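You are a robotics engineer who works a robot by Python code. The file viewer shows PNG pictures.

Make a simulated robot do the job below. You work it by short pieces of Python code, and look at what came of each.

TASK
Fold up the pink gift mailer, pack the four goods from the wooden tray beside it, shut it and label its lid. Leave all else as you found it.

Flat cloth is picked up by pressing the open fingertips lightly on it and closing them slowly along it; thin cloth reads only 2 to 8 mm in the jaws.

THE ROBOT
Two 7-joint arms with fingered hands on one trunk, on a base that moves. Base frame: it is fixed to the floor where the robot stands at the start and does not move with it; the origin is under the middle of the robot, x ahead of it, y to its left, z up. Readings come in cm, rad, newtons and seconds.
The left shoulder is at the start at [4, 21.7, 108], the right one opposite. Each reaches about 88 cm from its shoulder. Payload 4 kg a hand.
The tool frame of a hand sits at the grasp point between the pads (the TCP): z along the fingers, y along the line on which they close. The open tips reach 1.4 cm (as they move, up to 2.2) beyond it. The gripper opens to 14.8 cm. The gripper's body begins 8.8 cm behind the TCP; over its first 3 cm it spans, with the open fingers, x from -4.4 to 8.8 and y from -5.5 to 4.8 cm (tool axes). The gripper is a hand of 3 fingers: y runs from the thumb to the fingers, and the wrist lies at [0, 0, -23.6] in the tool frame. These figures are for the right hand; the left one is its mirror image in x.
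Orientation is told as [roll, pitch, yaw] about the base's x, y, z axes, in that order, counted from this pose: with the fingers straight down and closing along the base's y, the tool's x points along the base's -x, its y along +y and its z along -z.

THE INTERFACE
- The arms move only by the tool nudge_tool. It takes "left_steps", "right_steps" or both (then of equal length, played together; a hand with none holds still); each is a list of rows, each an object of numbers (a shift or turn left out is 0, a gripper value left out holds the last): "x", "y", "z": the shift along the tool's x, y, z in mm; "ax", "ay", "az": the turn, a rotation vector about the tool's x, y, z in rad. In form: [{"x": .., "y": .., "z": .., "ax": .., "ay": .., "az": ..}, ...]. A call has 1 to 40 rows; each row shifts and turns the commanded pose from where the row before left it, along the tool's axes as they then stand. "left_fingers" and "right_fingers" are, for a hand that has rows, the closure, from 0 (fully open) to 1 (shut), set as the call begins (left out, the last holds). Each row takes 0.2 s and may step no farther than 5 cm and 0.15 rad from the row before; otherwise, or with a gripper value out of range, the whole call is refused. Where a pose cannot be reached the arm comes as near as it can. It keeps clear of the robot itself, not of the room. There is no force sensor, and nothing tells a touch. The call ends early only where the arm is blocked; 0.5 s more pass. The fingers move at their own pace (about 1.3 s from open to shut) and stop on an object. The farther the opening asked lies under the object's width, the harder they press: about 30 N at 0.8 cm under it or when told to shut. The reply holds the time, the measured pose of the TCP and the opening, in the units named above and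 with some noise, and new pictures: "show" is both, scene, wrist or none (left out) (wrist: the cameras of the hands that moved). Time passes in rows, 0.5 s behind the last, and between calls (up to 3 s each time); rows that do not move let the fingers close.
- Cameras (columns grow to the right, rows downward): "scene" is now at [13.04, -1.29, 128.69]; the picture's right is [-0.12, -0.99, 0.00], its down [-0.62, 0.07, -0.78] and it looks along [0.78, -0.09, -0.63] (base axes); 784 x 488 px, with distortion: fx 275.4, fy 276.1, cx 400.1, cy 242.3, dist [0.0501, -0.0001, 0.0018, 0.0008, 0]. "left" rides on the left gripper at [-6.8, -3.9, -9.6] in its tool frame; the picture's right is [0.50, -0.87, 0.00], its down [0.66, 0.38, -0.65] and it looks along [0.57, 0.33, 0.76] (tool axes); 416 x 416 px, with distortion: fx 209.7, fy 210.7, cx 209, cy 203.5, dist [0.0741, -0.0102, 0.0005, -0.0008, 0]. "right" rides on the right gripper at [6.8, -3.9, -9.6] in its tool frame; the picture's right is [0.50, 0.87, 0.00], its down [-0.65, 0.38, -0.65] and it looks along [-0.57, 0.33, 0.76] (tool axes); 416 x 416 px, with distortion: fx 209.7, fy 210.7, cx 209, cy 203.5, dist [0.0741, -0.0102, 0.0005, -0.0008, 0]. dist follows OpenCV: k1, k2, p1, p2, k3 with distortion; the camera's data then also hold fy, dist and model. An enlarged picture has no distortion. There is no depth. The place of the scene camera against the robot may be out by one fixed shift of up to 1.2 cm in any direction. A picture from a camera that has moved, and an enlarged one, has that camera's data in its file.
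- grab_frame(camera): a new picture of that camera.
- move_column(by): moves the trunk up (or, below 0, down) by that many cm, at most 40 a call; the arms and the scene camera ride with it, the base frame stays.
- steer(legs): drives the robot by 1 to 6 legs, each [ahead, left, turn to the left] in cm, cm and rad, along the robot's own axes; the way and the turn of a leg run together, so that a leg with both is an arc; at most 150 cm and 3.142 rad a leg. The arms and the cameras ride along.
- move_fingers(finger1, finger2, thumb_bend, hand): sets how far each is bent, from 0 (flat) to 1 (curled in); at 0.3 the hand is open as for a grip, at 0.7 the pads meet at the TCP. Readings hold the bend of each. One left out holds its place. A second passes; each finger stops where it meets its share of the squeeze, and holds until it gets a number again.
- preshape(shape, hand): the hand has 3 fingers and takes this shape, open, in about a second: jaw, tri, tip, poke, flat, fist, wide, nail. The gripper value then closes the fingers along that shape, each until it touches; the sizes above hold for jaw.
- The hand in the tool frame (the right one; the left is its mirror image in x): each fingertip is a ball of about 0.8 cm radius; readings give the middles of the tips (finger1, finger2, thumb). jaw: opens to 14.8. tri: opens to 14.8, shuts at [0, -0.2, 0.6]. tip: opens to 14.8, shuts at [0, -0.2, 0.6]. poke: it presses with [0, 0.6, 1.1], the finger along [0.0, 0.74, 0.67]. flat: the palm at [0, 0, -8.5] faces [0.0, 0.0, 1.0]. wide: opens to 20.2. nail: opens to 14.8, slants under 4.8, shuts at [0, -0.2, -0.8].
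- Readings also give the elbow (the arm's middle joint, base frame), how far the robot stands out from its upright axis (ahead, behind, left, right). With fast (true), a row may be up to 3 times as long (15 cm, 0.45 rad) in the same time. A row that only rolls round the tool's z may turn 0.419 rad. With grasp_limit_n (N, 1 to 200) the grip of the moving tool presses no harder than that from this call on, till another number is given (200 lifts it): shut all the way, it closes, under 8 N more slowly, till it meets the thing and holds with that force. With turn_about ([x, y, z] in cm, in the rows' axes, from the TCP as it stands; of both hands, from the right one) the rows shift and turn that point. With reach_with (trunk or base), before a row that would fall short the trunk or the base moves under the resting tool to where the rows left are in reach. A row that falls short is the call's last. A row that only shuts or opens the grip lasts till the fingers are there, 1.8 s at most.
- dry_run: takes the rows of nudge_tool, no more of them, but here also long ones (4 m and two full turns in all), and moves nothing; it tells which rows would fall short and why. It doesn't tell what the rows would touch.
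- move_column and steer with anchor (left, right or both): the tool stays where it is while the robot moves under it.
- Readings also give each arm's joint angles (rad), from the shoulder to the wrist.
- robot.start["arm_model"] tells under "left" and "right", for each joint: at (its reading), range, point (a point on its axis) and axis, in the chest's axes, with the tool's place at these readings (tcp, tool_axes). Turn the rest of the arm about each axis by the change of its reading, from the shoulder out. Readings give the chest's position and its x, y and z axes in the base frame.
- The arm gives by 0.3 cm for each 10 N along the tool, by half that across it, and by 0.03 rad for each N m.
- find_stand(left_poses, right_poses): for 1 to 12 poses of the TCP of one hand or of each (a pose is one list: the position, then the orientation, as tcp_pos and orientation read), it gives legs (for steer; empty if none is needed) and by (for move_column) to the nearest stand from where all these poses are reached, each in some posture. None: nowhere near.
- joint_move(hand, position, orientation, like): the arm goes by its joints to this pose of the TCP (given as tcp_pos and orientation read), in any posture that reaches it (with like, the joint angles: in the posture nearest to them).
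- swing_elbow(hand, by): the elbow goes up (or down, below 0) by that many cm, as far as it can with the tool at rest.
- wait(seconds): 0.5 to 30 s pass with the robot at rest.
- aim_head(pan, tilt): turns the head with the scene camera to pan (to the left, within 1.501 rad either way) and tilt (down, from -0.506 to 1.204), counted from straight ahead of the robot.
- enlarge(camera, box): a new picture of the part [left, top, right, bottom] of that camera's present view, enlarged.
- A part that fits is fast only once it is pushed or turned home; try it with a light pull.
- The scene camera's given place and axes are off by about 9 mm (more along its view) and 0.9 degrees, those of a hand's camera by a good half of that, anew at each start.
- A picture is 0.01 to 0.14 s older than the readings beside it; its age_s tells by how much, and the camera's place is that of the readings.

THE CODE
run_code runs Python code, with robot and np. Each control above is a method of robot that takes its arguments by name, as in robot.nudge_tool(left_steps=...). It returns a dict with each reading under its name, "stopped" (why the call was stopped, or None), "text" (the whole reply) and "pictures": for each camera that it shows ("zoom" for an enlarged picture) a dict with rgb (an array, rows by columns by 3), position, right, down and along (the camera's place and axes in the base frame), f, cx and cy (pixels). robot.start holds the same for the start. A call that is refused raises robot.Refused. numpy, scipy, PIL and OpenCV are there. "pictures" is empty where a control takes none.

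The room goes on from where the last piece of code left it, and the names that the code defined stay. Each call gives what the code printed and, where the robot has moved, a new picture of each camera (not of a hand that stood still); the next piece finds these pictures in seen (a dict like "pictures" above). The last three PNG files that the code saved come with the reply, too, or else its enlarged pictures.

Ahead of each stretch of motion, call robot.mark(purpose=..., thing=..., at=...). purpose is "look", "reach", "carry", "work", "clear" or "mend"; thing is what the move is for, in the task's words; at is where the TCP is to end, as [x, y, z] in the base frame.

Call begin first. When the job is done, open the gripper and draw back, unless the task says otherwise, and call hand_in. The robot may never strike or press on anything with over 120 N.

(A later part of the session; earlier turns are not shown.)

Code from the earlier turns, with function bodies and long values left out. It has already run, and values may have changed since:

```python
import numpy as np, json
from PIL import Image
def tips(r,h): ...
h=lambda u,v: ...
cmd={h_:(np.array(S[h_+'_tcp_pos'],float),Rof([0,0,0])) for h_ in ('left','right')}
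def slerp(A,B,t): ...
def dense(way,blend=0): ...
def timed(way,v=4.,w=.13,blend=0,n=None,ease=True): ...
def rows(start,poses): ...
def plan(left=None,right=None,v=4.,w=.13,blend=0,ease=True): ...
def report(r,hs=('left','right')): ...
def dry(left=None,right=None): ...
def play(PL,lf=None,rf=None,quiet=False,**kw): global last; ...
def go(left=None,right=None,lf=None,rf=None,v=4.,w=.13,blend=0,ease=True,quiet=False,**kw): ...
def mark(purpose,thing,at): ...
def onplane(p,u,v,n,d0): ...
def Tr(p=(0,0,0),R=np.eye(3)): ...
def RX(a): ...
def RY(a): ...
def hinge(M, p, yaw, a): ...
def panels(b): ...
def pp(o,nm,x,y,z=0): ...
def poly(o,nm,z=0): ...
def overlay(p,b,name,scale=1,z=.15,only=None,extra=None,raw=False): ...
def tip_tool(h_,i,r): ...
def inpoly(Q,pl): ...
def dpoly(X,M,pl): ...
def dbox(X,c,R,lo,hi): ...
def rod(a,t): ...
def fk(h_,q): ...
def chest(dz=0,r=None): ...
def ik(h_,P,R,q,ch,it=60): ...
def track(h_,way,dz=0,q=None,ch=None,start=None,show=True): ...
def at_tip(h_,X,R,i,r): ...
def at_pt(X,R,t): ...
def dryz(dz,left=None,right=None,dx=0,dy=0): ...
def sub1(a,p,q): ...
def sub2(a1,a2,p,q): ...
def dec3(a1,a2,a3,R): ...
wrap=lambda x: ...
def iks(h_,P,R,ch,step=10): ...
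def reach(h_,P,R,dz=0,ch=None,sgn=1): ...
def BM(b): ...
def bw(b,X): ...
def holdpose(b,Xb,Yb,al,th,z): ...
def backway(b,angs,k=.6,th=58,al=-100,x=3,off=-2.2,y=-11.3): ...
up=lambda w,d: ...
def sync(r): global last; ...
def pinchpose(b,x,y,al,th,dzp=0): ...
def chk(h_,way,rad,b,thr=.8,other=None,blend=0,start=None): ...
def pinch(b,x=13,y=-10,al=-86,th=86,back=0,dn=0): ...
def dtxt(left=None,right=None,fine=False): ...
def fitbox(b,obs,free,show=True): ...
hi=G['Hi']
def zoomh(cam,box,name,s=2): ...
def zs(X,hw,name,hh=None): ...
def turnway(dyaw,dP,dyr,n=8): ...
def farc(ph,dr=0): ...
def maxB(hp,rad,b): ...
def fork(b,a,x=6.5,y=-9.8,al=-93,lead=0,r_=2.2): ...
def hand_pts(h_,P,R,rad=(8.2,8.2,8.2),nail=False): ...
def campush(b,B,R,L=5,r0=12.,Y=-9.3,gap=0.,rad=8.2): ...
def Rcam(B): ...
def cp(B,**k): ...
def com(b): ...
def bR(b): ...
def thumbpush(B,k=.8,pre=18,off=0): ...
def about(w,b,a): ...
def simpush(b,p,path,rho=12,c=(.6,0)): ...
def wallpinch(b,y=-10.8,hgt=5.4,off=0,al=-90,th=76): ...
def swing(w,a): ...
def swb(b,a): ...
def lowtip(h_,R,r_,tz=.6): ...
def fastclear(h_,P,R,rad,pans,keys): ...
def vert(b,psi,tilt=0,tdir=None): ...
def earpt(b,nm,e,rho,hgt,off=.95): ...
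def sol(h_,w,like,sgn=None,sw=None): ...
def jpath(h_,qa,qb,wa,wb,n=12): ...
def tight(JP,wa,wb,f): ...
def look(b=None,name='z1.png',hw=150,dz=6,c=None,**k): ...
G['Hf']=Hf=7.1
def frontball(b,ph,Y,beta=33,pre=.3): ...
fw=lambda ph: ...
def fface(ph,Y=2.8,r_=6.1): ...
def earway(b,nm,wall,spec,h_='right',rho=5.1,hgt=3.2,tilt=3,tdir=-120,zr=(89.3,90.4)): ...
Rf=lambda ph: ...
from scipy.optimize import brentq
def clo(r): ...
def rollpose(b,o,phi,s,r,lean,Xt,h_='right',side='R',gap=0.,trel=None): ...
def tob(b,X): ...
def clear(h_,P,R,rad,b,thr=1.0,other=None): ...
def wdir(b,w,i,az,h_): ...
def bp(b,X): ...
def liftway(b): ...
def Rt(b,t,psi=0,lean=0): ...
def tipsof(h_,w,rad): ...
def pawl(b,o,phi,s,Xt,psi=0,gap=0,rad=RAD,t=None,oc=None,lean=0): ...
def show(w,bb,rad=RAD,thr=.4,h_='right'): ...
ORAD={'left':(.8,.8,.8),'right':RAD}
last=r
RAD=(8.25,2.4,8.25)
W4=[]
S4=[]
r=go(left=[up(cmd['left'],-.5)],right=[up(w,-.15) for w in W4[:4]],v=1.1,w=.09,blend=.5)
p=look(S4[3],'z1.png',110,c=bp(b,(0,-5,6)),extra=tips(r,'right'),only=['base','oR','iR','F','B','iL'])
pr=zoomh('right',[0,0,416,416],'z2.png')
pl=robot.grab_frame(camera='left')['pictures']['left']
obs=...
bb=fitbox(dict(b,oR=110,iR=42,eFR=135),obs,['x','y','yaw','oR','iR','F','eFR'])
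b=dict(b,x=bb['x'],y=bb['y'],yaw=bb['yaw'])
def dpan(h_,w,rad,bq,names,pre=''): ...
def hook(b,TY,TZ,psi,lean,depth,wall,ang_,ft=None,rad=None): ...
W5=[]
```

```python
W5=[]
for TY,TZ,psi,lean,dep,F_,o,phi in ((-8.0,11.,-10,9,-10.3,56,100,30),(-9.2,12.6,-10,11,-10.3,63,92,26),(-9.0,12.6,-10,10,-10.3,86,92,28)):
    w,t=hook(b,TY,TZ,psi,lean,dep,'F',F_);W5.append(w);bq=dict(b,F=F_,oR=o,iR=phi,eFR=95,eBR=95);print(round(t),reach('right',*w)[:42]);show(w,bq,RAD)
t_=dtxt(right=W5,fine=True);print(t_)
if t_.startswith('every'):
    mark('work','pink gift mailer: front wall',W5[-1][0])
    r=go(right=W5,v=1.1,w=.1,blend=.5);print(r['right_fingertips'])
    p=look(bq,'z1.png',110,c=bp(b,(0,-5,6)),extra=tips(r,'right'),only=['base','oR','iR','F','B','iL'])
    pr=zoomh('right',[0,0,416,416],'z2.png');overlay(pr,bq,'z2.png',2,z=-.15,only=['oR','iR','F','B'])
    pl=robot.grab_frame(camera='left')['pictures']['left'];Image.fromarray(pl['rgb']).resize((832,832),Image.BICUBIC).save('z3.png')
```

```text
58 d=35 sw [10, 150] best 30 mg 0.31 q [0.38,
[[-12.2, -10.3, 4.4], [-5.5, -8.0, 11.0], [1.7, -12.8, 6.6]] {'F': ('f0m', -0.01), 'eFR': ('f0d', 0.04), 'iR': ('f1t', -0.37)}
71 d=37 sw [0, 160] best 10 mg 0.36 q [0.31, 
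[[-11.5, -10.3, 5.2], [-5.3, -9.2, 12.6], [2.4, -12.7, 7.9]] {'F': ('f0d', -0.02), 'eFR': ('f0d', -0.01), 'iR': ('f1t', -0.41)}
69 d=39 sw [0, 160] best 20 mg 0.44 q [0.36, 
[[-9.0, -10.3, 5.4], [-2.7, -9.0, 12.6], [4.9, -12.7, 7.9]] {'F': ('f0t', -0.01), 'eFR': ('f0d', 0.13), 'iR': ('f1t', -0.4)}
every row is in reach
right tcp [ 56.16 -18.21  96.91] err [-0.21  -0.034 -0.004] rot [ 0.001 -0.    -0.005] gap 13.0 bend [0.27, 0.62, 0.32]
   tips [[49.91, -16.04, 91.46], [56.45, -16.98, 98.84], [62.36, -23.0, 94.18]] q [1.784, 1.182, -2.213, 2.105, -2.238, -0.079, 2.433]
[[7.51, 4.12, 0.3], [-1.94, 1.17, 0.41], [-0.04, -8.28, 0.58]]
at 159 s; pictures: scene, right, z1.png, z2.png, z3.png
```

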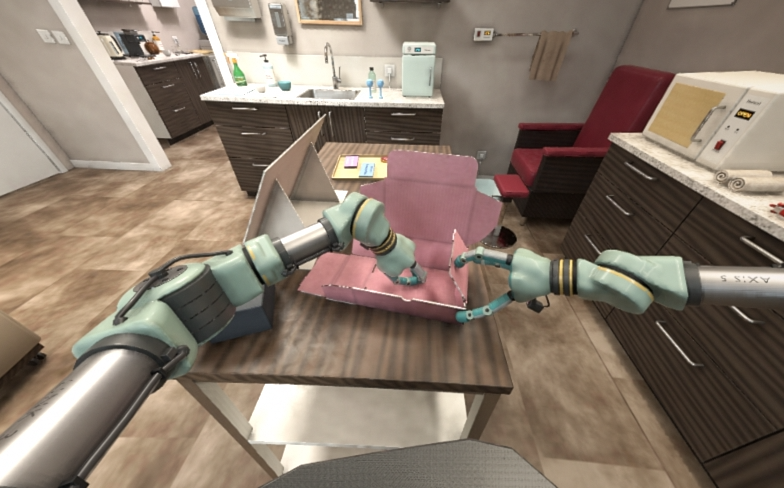

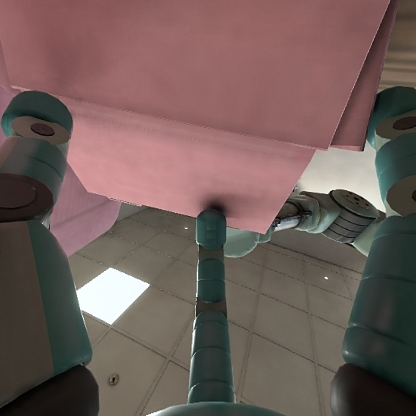

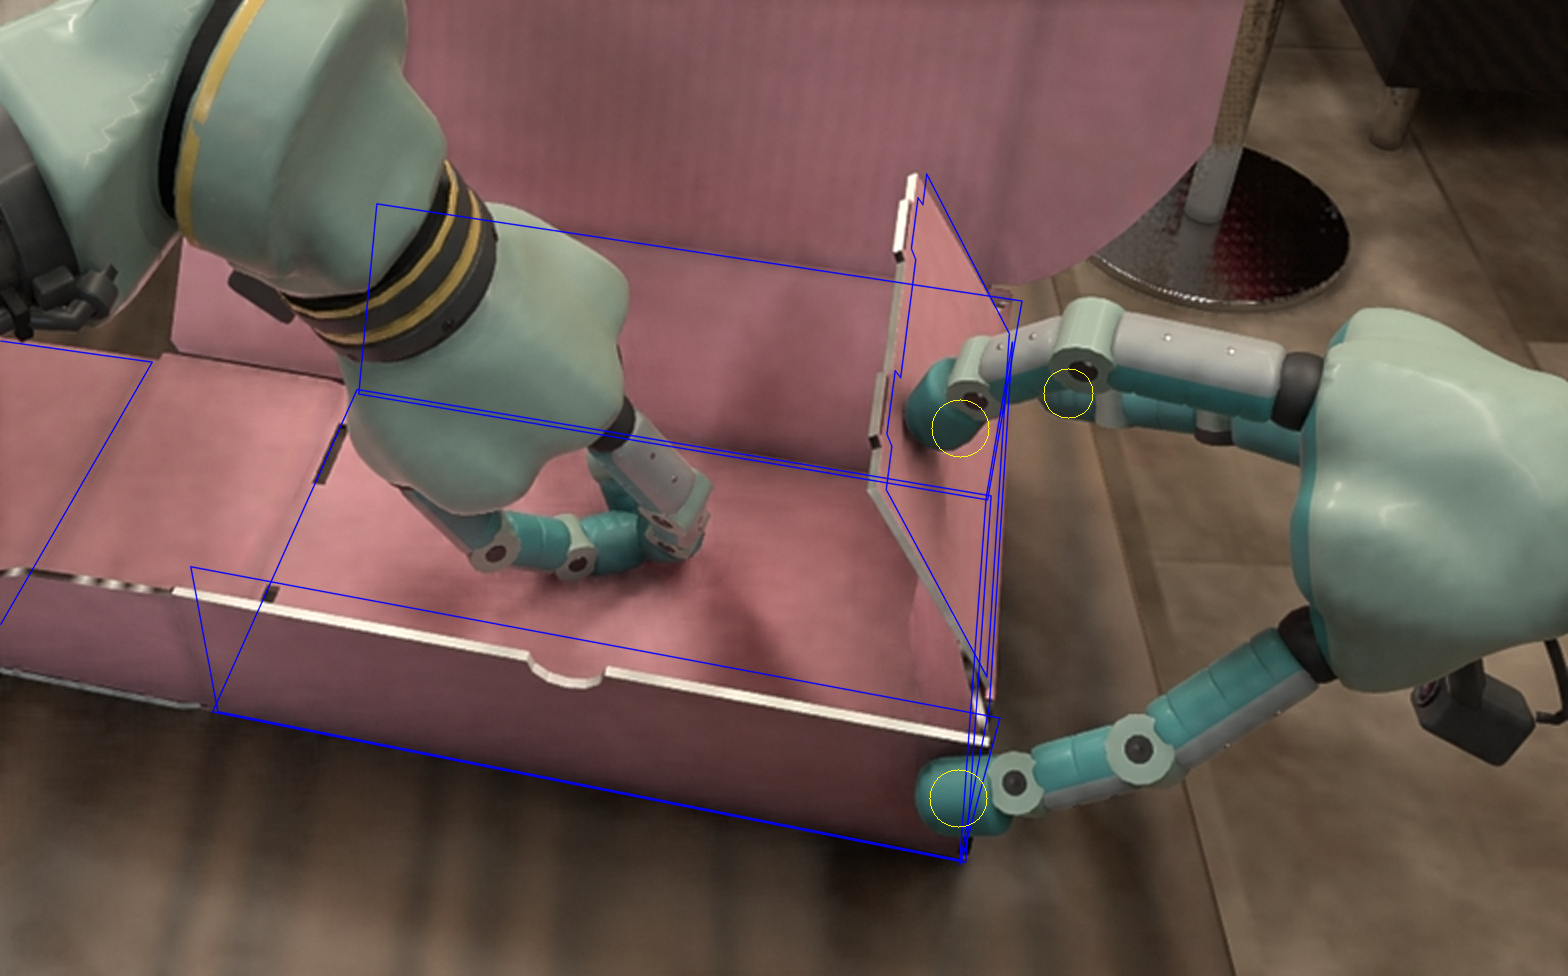

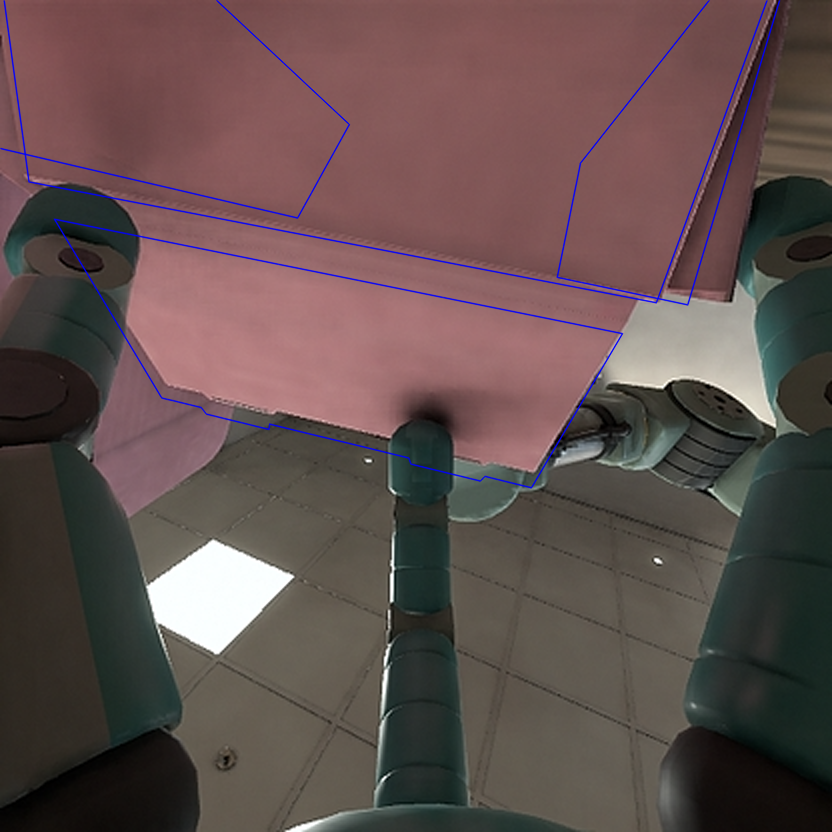

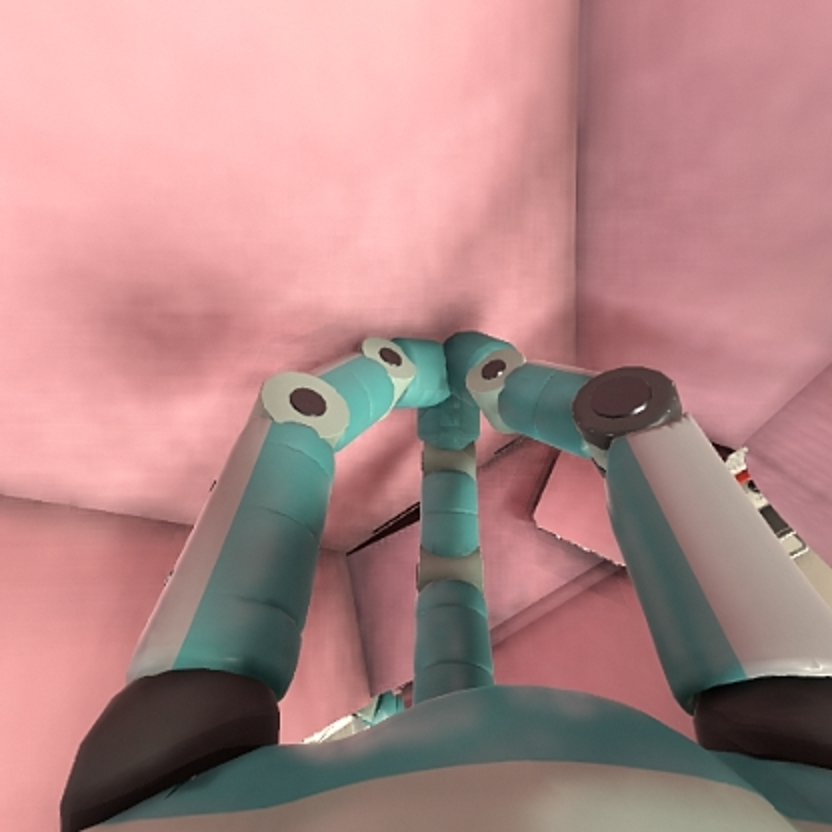

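```python
W6=[]
for TY,TZ,psi,lean,dep,F_,o,phi in ((-7.4,12.15,-10,10,-10.3,91,94,42),(-5.9,10.8,-10,9,-10.3,91,95,60),(-5.9,9.3,-10,6,-10.3,91,93,80),(-6.2,8.45,-10,4,-10.3,91,91,92)):
    w,t=hook(b,TY,TZ,psi,lean,dep,'F',F_);W6.append(w);bq=dict(b,F=86,oR=o,iR=phi,eFR=95,eBR=110);print(round(t),reach('right',*w)[:42]);show(w,bq,RAD)
t_=dtxt(right=W6,fine=True);print(t_)
def views(bq,c=(0,-5,6),hw=110,only=['base','oR','iR','F','B','iL'],hs='right'):
    global p,pr,pl
    p=look(bq,'z1.png',hw,c=bp(bq,c),extra=tips(last,hs),only=only)
    pr=zoomh('right',[0,0,416,416],'z2.png')
    pl=zoomh('left',[0,0,416,416],'z3.png')
if t_.startswith('every'):
    mark('work','pink gift mailer: right inner wall',W6[-1][0])
    r=go(right=W6,v=1.0,w=.1,blend=.5);print(r['right_fingertips'])
    views(bq)
```

```text
52 d=38 sw [20, 150] best 40 mg 0.42 q [0.59,
[[-8.5, -10.3, 5.8], [-1.8, -7.4, 12.2], [5.3, -12.7, 8.3]] {'F': ('f0t', -0.52), 'eFR': ('f0d', -0.37), 'oR': ('f0d', 0.02), 'iR': ('f1t', -0.15)}
31 d=40 sw [50, 130] best 70 mg 0.50 q [1.2, 
[[-8.5, -10.3, 6.4], [-1.1, -5.9, 10.8], [5.4, -12.8, 8.6]] {'F': ('f0t', -0.58), 'eFR': ('f0d', 0.05), 'oR': ('f0d', -0.01), 'sR': ('f0d', 0.37), 'iR': ('f1t', -0.12)}
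30 d=41 sw [50, 130] best 70 mg 0.55 q [1.18,
[[-8.5, -10.3, 5.3], [-0.9, -5.9, 9.3], [5.5, -12.8, 6.8]] {'F': ('f0m', -0.51), 'eFR': ('f0m', -0.27), 'oR': ('f0m', -0.04), 'sR': ('f0m', 0.36), 'iR': ('f1t', 0.07)}
35 d=41 sw [40, 140] best 70 mg 0.55 q [1.1, 
[[-8.6, -10.3, 4.3], [-0.9, -6.2, 8.4], [5.4, -12.8, 5.3]] {'F': ('f0m', -0.55), 'eFR': ('f0m', -0.52), 'oR': ('f0m', -0.14), 'sR': ('f0m', 0.27), 'iR': ('f1t', 0.08)}
every row is in reach
right tcp [ 58.18 -16.58  94.37] err [-0.157  0.218  0.484] rot [ 0.012 -0.01   0.   ] gap 12.8 bend [0.26, 0.6, 0.32]
   tips [[50.22, -16.56, 90.78], [59.05, -14.16, 95.54], [63.01, -22.92, 92.04]] q [1.941, 0.888, -2.155, 2.004, -1.752, 0.691, 1.948]
[[7.94, 3.62, 0.18], [-2.19, 1.72, 0.49], [-0.04, -8.28, 0.58]]
at 162 s; pictures: scene, right, z1.png, z2.png, z3.png
```

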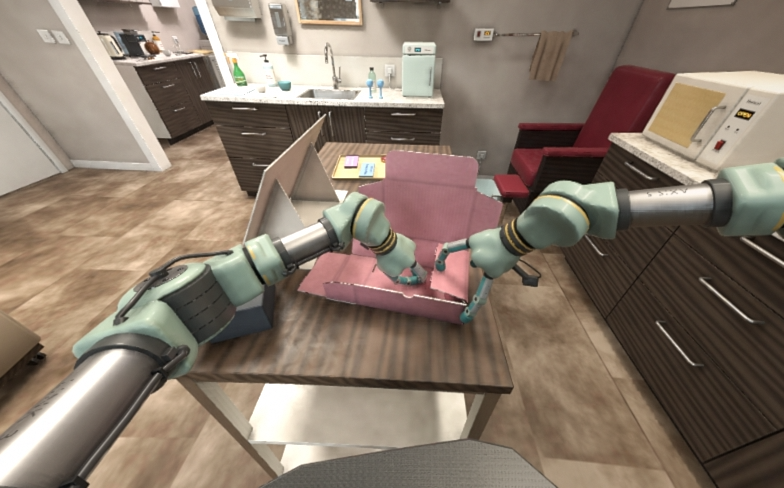

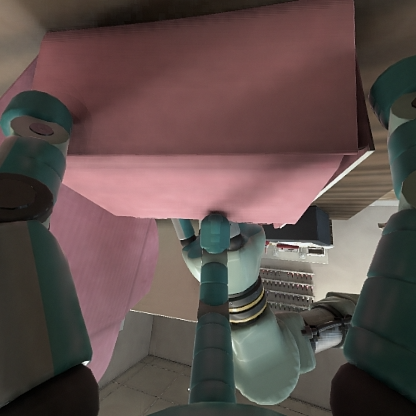

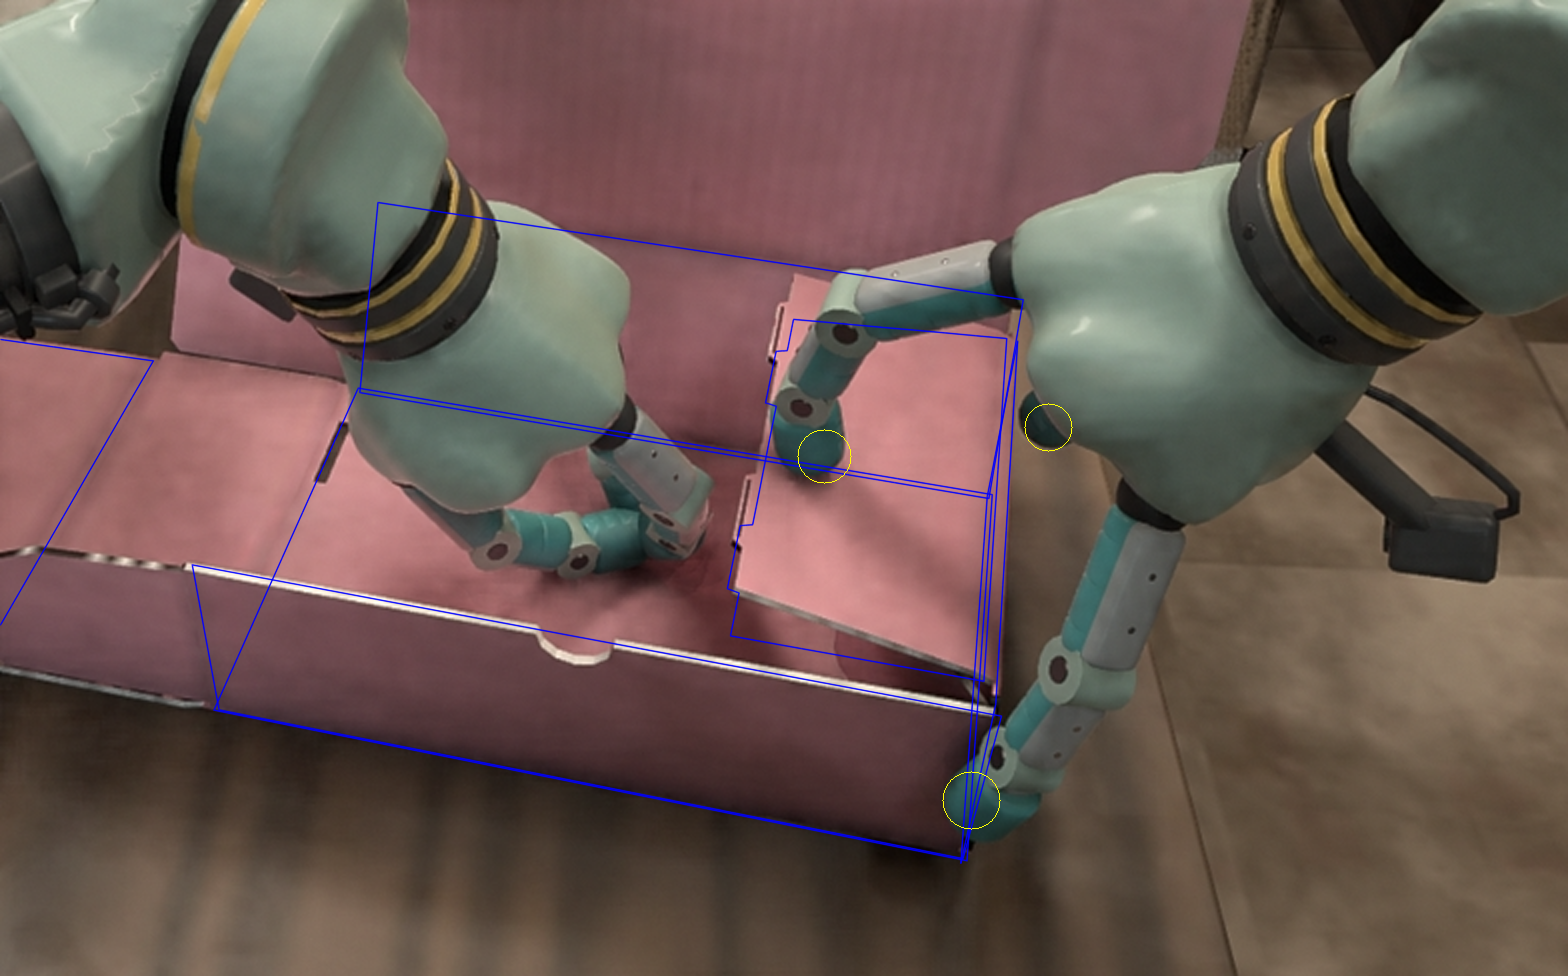

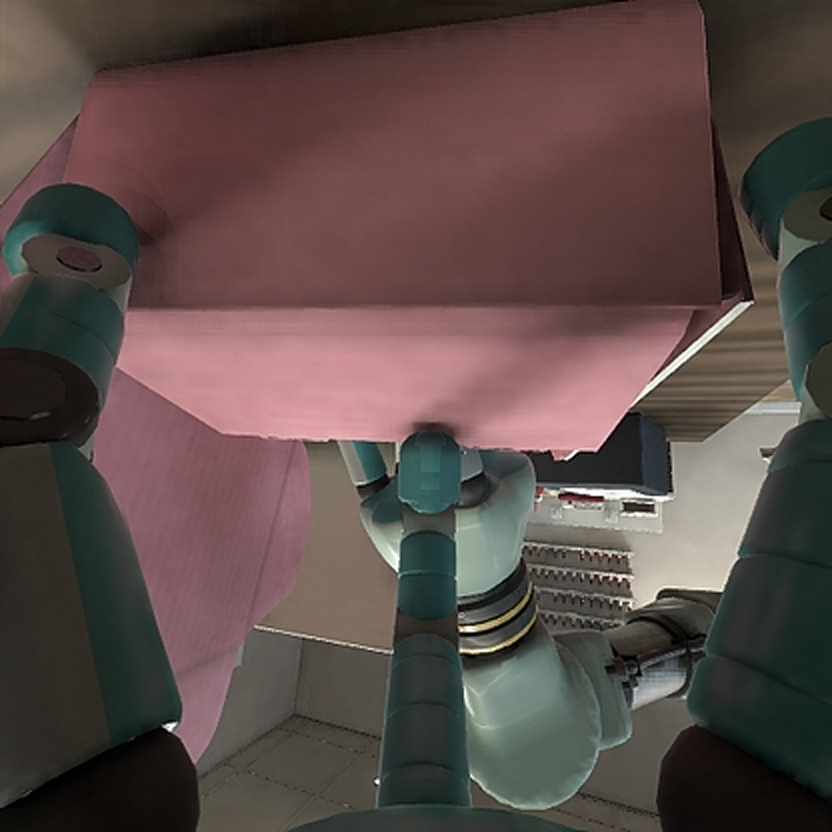

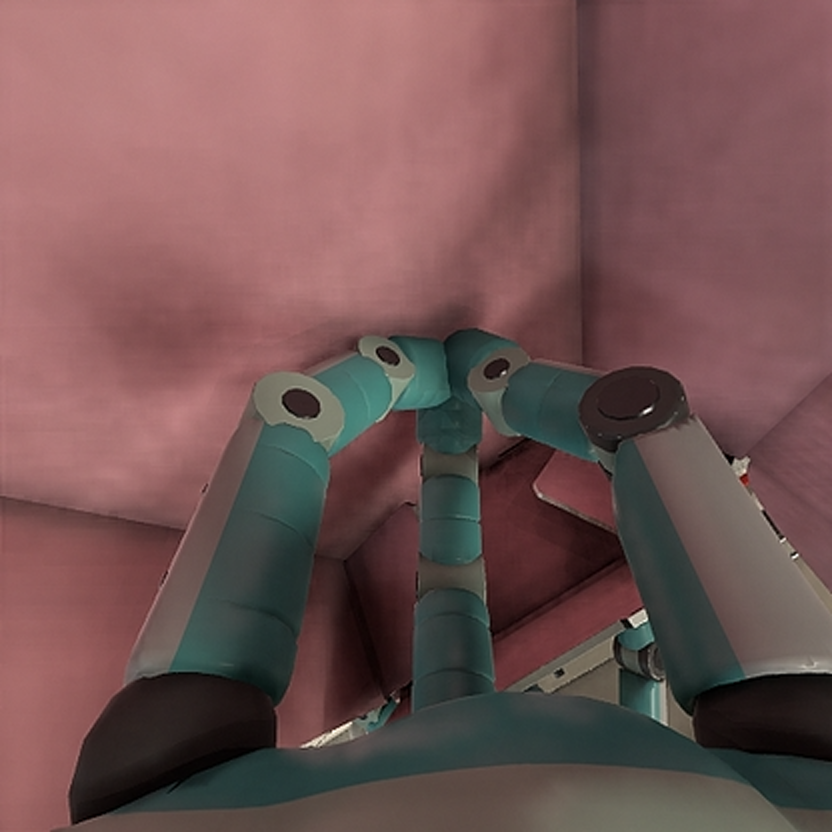

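```python
obs=[(p,'iR',hi,7.03,h(795,275),.15),(p,'iR',hi,-7.03,h(735,590),0),(p,'F',Hf,11.45,h(995,712),0),(p,'F',Hf,-11.45,h(186,567),0),(p,'oR',7.15,-7.7,h(995,685),0),(p,'eFR',7.15,-.7,h(836,645),0)]
bb=fitbox(dict(b,oR=92,iR=80,F=86,eFR=115,eBR=112),obs,['oR','iR','F','eFR'])
M_=panels(bb)['iR'][0];print('T in iR frame',np.round(M_[:3,:3].T@(tips(last,'right')[1]-M_[:3,3]),2))
print([tob(b,x).tolist() for x in tips(last,'right')])
def ovl(pic,bq,name,box,only,sc=4):
    overlay(pic,bq,name,sc,z=0,only=only);Image.open(name).crop([v*sc for v in box]).save(name)
ovl(pl,bb,'z3.png',(130,190,400,390),['base','oR','eFR','eBR','iR'],5)
p2=zs(bp(b,(-4,-9,5)),40,'z1.png');overlay(p2,bb,'z1.png',2,only=['eFR'],z=0)
```

```text
{'oR': 92.76, 'iR': 75.89, 'F': 86.07, 'eFR': 126.02} res [ 0.5  0.9 -0.6 -1.   2.8  4.   2.   0.6 -1.2  9.1  3.2  8.6]
T in iR frame [ 5.15 -1.5  -0.52]
[[-8.93, -11.11, 4.48], [-1.5, -5.77, 9.24], [5.27, -12.59, 5.74]]
at 162 s; pictures: z3.png, z1.png
```

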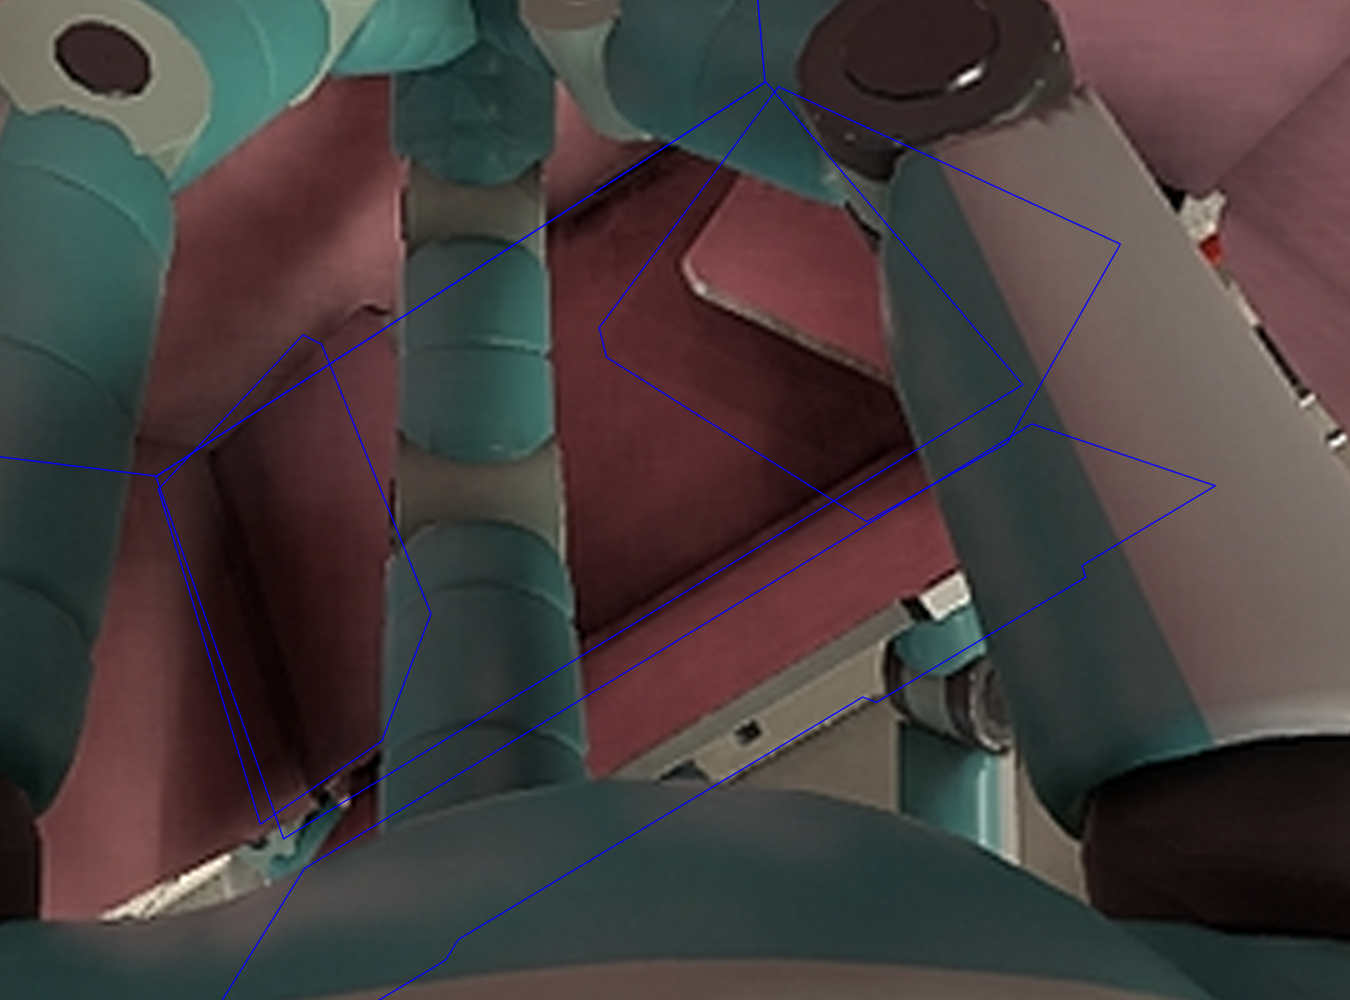

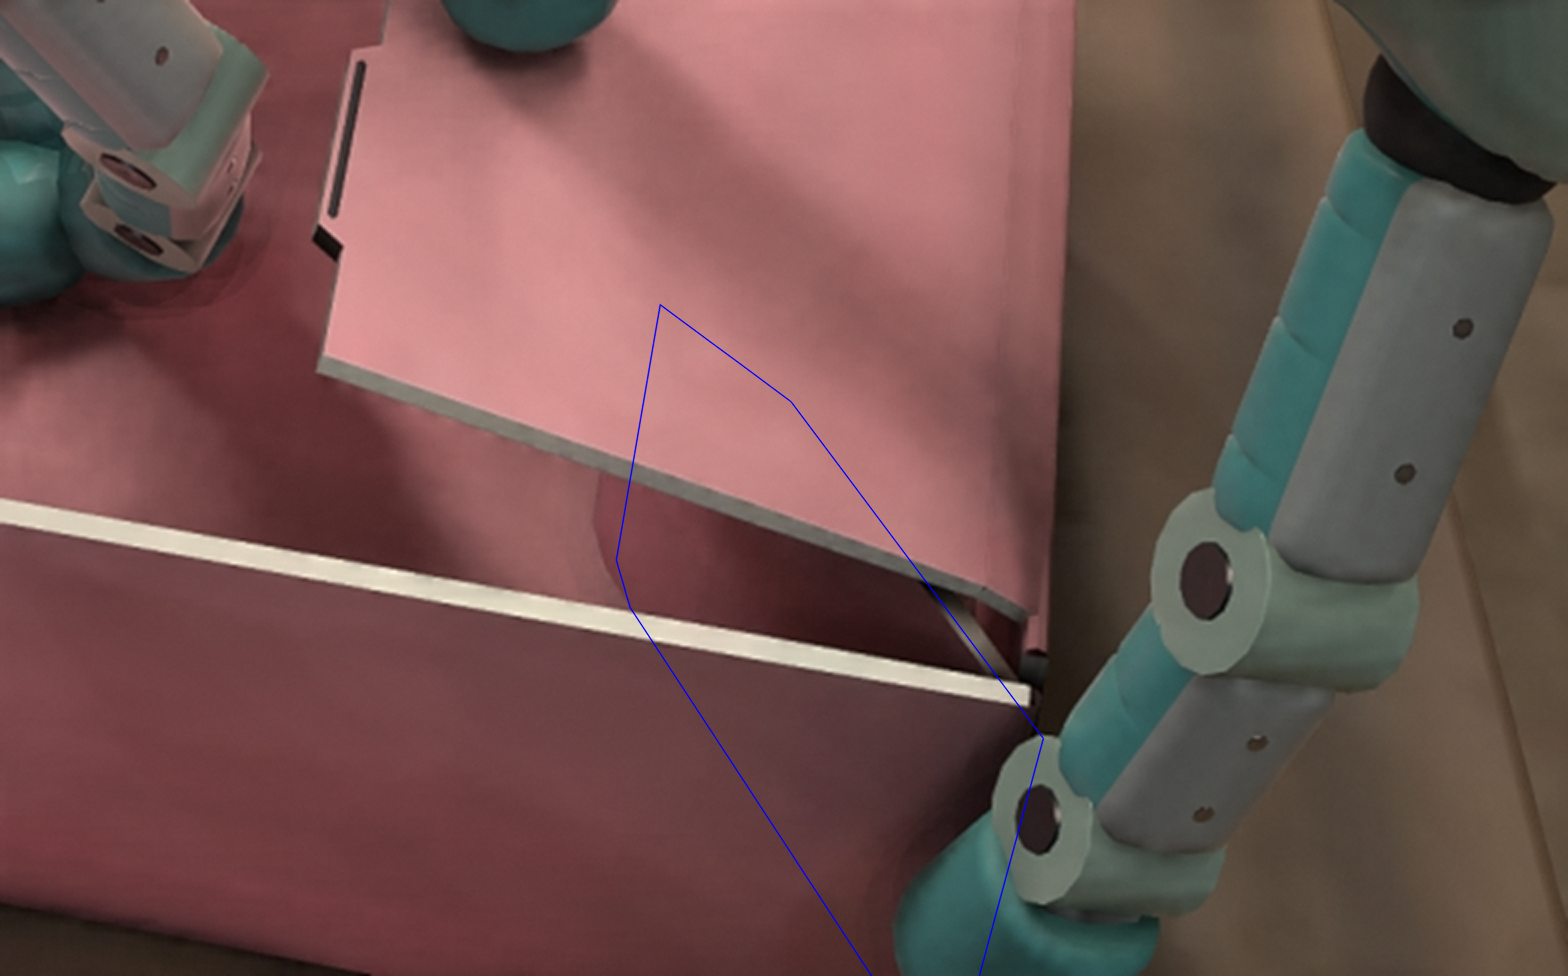

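```python
w=(cmd['right'][0]+bR(b)@[-.15,-.5,-.55],cmd['right'][1])
w=at_pt(tipsof('right',w,RAD)[1],Rt(b,40,-11,4),tip_tool('right',1,RAD[1]))
bq=dict(b,F=85,oR=87,iR=92,eFR=92,eBR=120);show(w,bq,RAD)
r=go(right=[w],v=.5,w=.06);print(r['right_fingertips'],[tob(b,x).tolist() for x in tips(last,'right')])
views(bq,(-2,-8,6),70)
```

```text
[[-8.7, -10.3, 3.2], [-1.0, -6.7, 7.9], [5.3, -13.0, 4.2]] {'F': ('f0m', -0.27), 'eFR': ('f0m', -0.27), 'oR': ('f0m', -0.03), 'iR': ('f1t', -0.82)}
right tcp [ 57.71 -16.81  93.71] err [-0.338  0.313  0.59 ] rot [ 0.009 -0.008  0.003] gap 12.37 bend [0.31, 0.57, 0.32]
   tips [[50.81, -15.75, 89.97], [59.13, -14.24, 95.4], [62.6, -22.99, 91.12]] q [1.881, 0.955, -2.14, 2.04, -1.822, 0.59, 2.011]
[[6.95, 3.72, 0.73], [-2.88, 1.67, 0.63], [-0.04, -8.28, 0.58]] [[-8.66, -10.14, 3.67], [-1.4, -5.82, 9.1], [4.92, -12.81, 4.82]]
at 164 s; pictures: scene, right, z1.png, z2.png, z3.png
```

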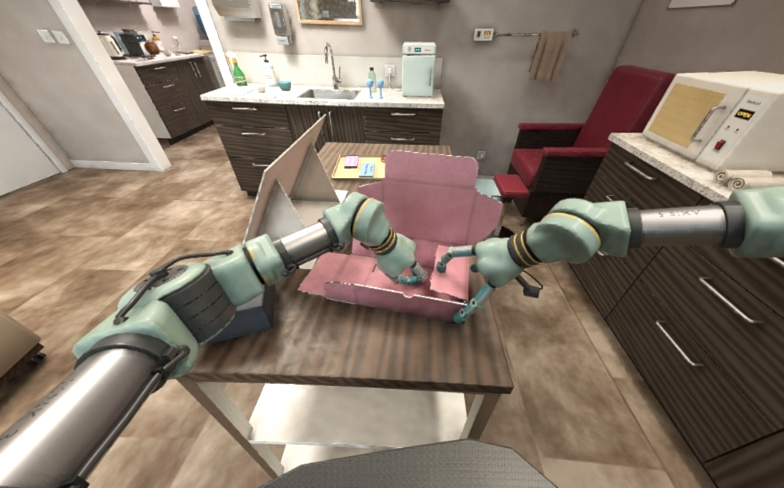

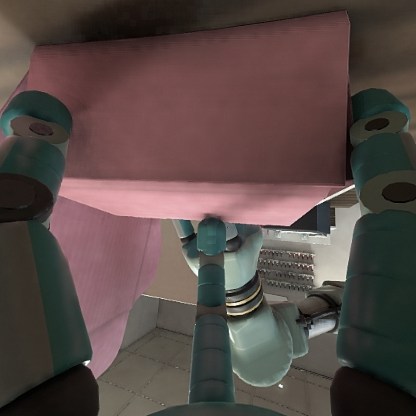

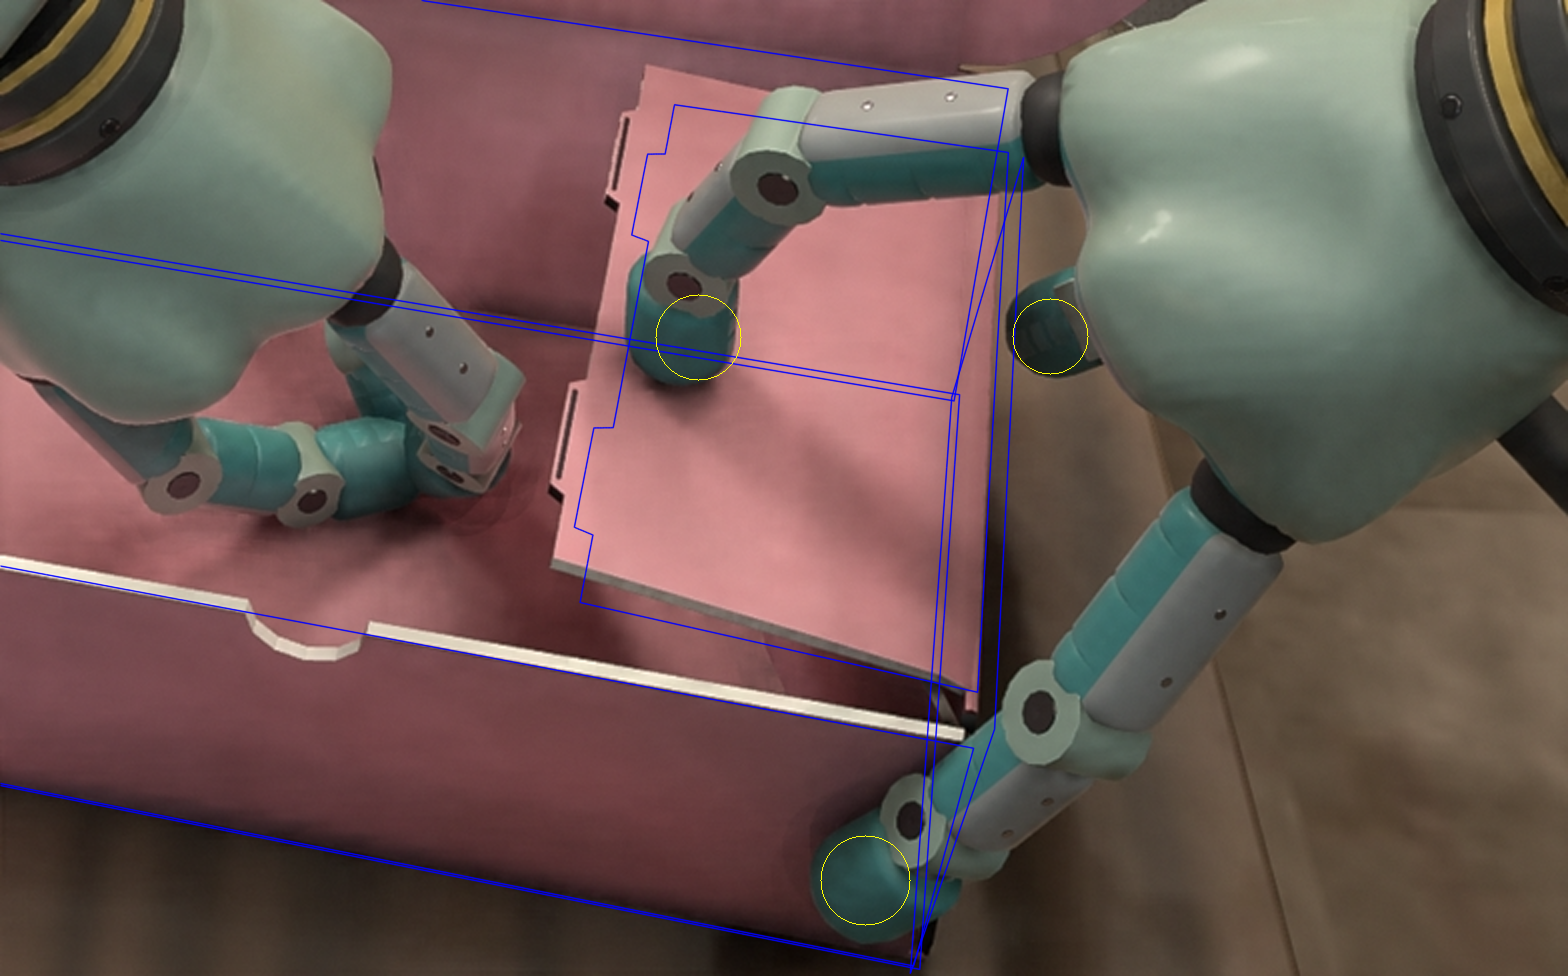

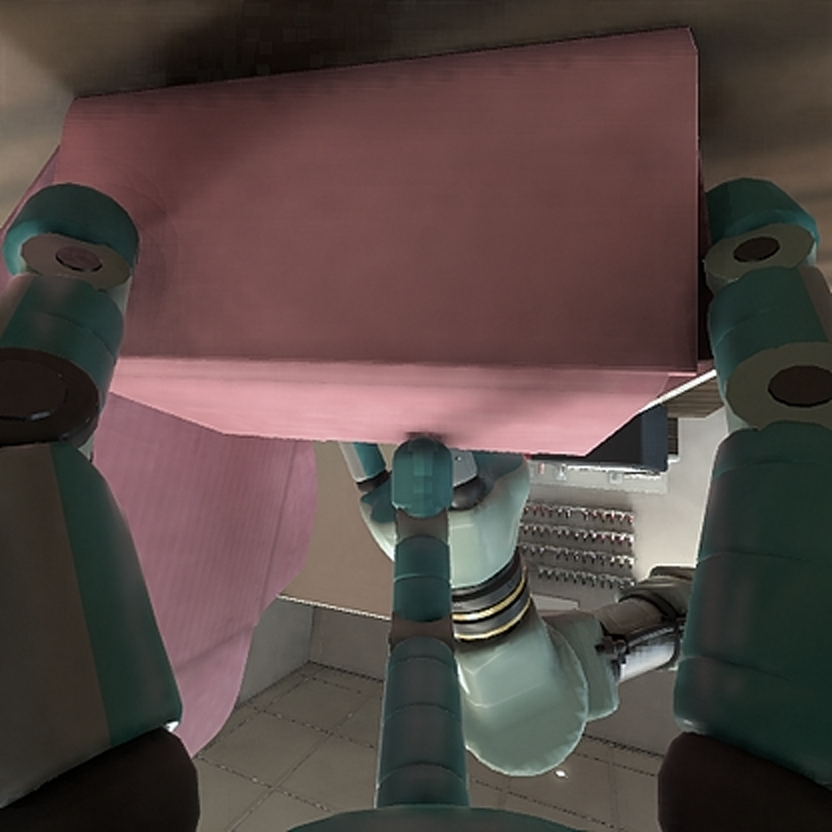

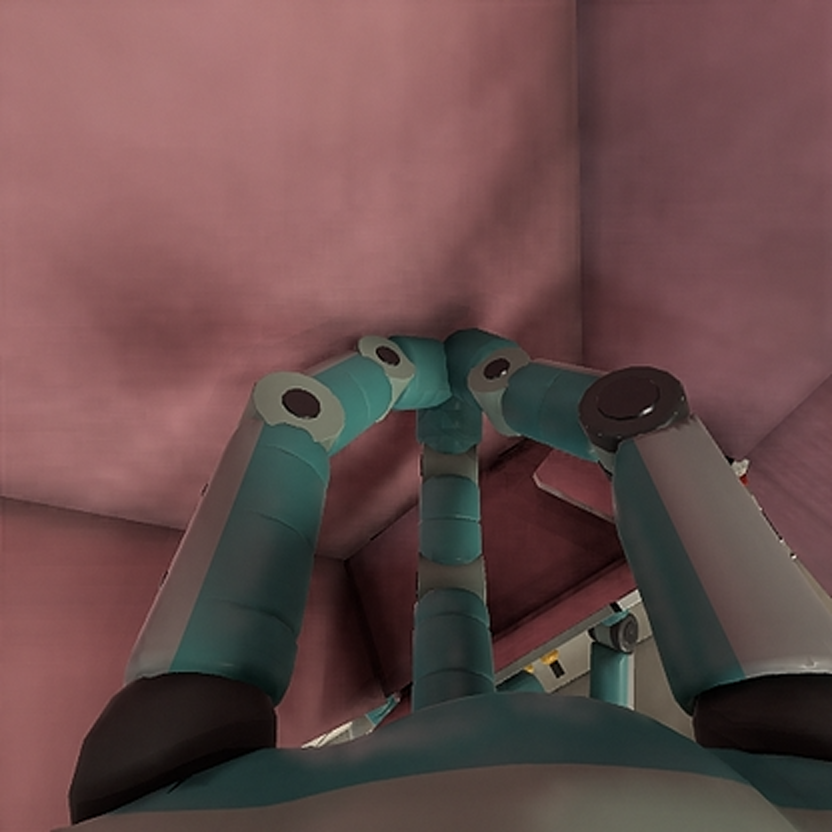

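```python
RAD=(8.2,3.3,8.25);ORAD['right']=RAD
OFF=bR(b)@[0,.25,.55]
def slide(b,Tb,psi,lean,wallY=-12.65):
    mk=lambda t: at_tip('right',bp(b,Tb),Rt(b,t,psi,lean),1,RAD[1])
    t=brentq(lambda t:max(tob(b,x)[1] for x in tipsof('right',mk(t),RAD)[::2])-wallY,0,100) if psi==0 else brentq(lambda t:min(tob(b,x)[1] for x in tipsof('right',mk(t),RAD)[::2])-wallY,0,100)
    return mk(t),t
W7=[]
for Tb,psi,lean,F_,B_ in (((-2.6,-6.0,9.1),-11,4,74,64),((-2.8,-6.2,9.1),0,4,72,64),((1.5,-6.3,9.1),0,-1,72,64),((4.5,-6.4,9.1),0,-7,72,64),((4.4,-6.4,9.1),10,-5,72,64)):
    w,t=slide(b,Tb,psi,lean);W7.append(w);print(round(t),reach('right',*w)[:42]);show(w,dict(b,F=F_,B=B_,oR=90,iR=82,eFR=100,eBR=118),RAD)
for B_,lean in ((72,-3),(80,-2),(88,0)):
    w,t=hook(b,-6.3,9.0,10,lean,-10.25,'B',B_);W7.append(w);print(round(t),reach('right',*w)[:42]);show(w,dict(b,F=72,B=B_,oR=90,iR=84,eFR=100,eBR=100),RAD)
print({k:v for k,v in chk('right',W7[1:5],RAD,dict(b,F=72,oR=90,iR=82,eFR=100,eBR=118),.4,blend=.4,start=W7[0]).items()})
W7c=[(w[0]-OFF,w[1]) for w in W7]
print(dtxt(right=W7c,fine=True))
```

```text
44 d=38 sw [30, 140] best 50 mg 0.43 q [0.68,
[[-10.2, -9.9, 3.5], [-2.6, -6.0, 9.1], [3.7, -12.6, 4.4]] {'F': ('f0m', -0.09), 'eFR': ('f0m', -0.09), 'oR': ('f2t', 0.15), 'iR': ('f1t', -0.28)}
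29 d=42 sw [40, 140] best 70 mg 0.57 q [1.16,
[[-9.6, -12.6, 5.0], [-2.8, -6.2, 9.1], [4.6, -12.7, 6.0]] {'F': ('f0t', 0.29), 'eFR': ('f0t', 0.29), 'oR': ('f2t', 0.18), 'iR': ('f1t', -0.26)}
31 d=48 sw [40, 140] best 70 mg 0.82 q [1.2, 
[[-5.7, -12.6, 5.4], [1.5, -6.3, 9.1], [8.6, -12.7, 5.2]] {'oR': ('f0t', 0.15), 'iR': ('f1t', -0.24)}
32 d=52 sw [30, 130] best 80 mg 1.06 q [1.38,
[[-3.0, -12.6, 6.0], [4.5, -6.4, 9.1], [11.1, -12.7, 4.3]] {'oR': ('f0t', 0.15), 'iR': ('f1t', -0.23), 'dR': ('f2p', -0.33)}
47 d=55 sw [20, 130] best 70 mg 1.19 q [1.16,
[[-2.2, -12.6, 4.3], [4.4, -6.4, 9.1], [11.8, -10.2, 3.0]] {'oR': ('f0t', 0.15), 'iR': ('f1t', -0.23), 'dR': ('f2p', -0.58)}
45 d=52 sw [20, 140] best 70 mg 1.06 q [1.13,
[[-3.7, -12.7, 4.1], [2.7, -6.3, 9.0], [10.3, -10.2, 3.4]] {'B': ('f2m', -0.0), 'eBR': ('f2m', -0.0), 'oR': ('f0t', 0.2), 'iR': ('f1t', -0.16), 'dR': ('f2p', -0.48)}
45 d=51 sw [20, 140] best 70 mg 1.00 q [1.11,
[[-4.5, -12.7, 4.0], [1.8, -6.3, 9.0], [9.5, -10.2, 3.5]] {'B': ('f2m', -0.0), 'eBR': ('f2m', -0.0), 'oR': ('f0t', 0.2), 'iR': ('f1t', -0.16), 'dR': ('palm', -1.04)}
45 d=50 sw [20, 140] best 60 mg 0.93 q [0.97,
[[-5.2, -12.7, 3.8], [0.9, -6.3, 9.0], [8.8, -10.2, 3.8]] {'B': ('f2m', -0.01), 'eBR': ('f2m', -0.01), 'oR': ('f2m', 0.1), 'iR': ('f1t', -0.16), 'dR': ('palm', -2.02)}
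{'F': ('f0d', -0.19, 2, [56.6, -16.8, 94.0]), 'eFR': ('f0d', -0.19, 2, [56.6, -16.8, 94.0]), 'oR': ('f0t', 0.15, 7, [59.0, -18.0, 94.3]), 'iR': ('f1t', -0.27, 0, [56.6, -16.6, 93.7]), 'B': ('f2t', 0.34, 10, [61.6, -19.1, 94.2]), 'eBR': ('f2t', 0.34, 10, [61.6, -19.1, 94.2]), 'dR': ('f2p', -0.62, 16, [63.6, -19.5, 93.5])}
every row is in reach
at 164 s; pictures: scene
```

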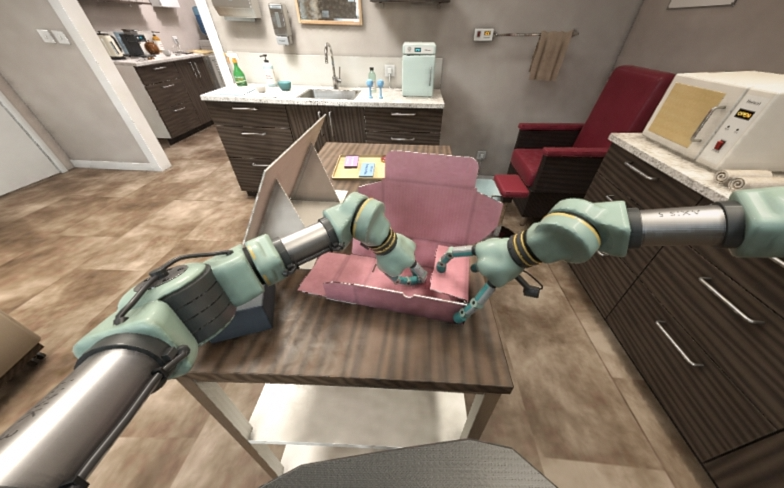

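```python
W7=[slide(b,Tb,psi,lean)[0] for Tb,psi,lean in (((-2.7,-6.0,9.1),-11,4),((-3.2,-6.2,9.1),0,4),((1.5,-6.3,9.1),0,-1),((4.5,-6.4,9.1),0,-8),((4.2,-6.4,9.1),10,-6))]
W7c=[(w[0]-OFF,w[1]) for w in W7]
mark('work','pink gift mailer: right inner wall and back wall',W7[-1][0])
r=go(right=W7c,v=1.0,w=.09,blend=.4);print(r['right_fingertips'],[tob(b,x).tolist() for x in tips(last,'right')])
bq=dict(b,F=72,B=64,oR=90,iR=82,eFR=100,eBR=118);views(bq,(0,-7,6),90)
```

```text
right tcp [ 63.21 -19.66  93.25] err [-0.177 -0.097  0.417] rot [ 0.006 -0.006 -0.001] gap 13.06 bend [0.3, 0.61, 0.3]
   tips [[55.44, -20.53, 90.5], [63.46, -17.59, 94.89], [69.71, -23.37, 89.06]] q [1.583, 0.855, -1.827, 1.367, -0.977, 1.134, 0.576]
[[7.14, 4.16, 0.64], [-2.1, 1.55, 0.46], [-0.06, -8.56, 0.5]] [[-2.65, -13.01, 4.2], [3.83, -7.44, 8.59], [11.7, -10.67, 2.76]]
at 169 s; pictures: scene, right, z1.png, z2.png, z3.png
```

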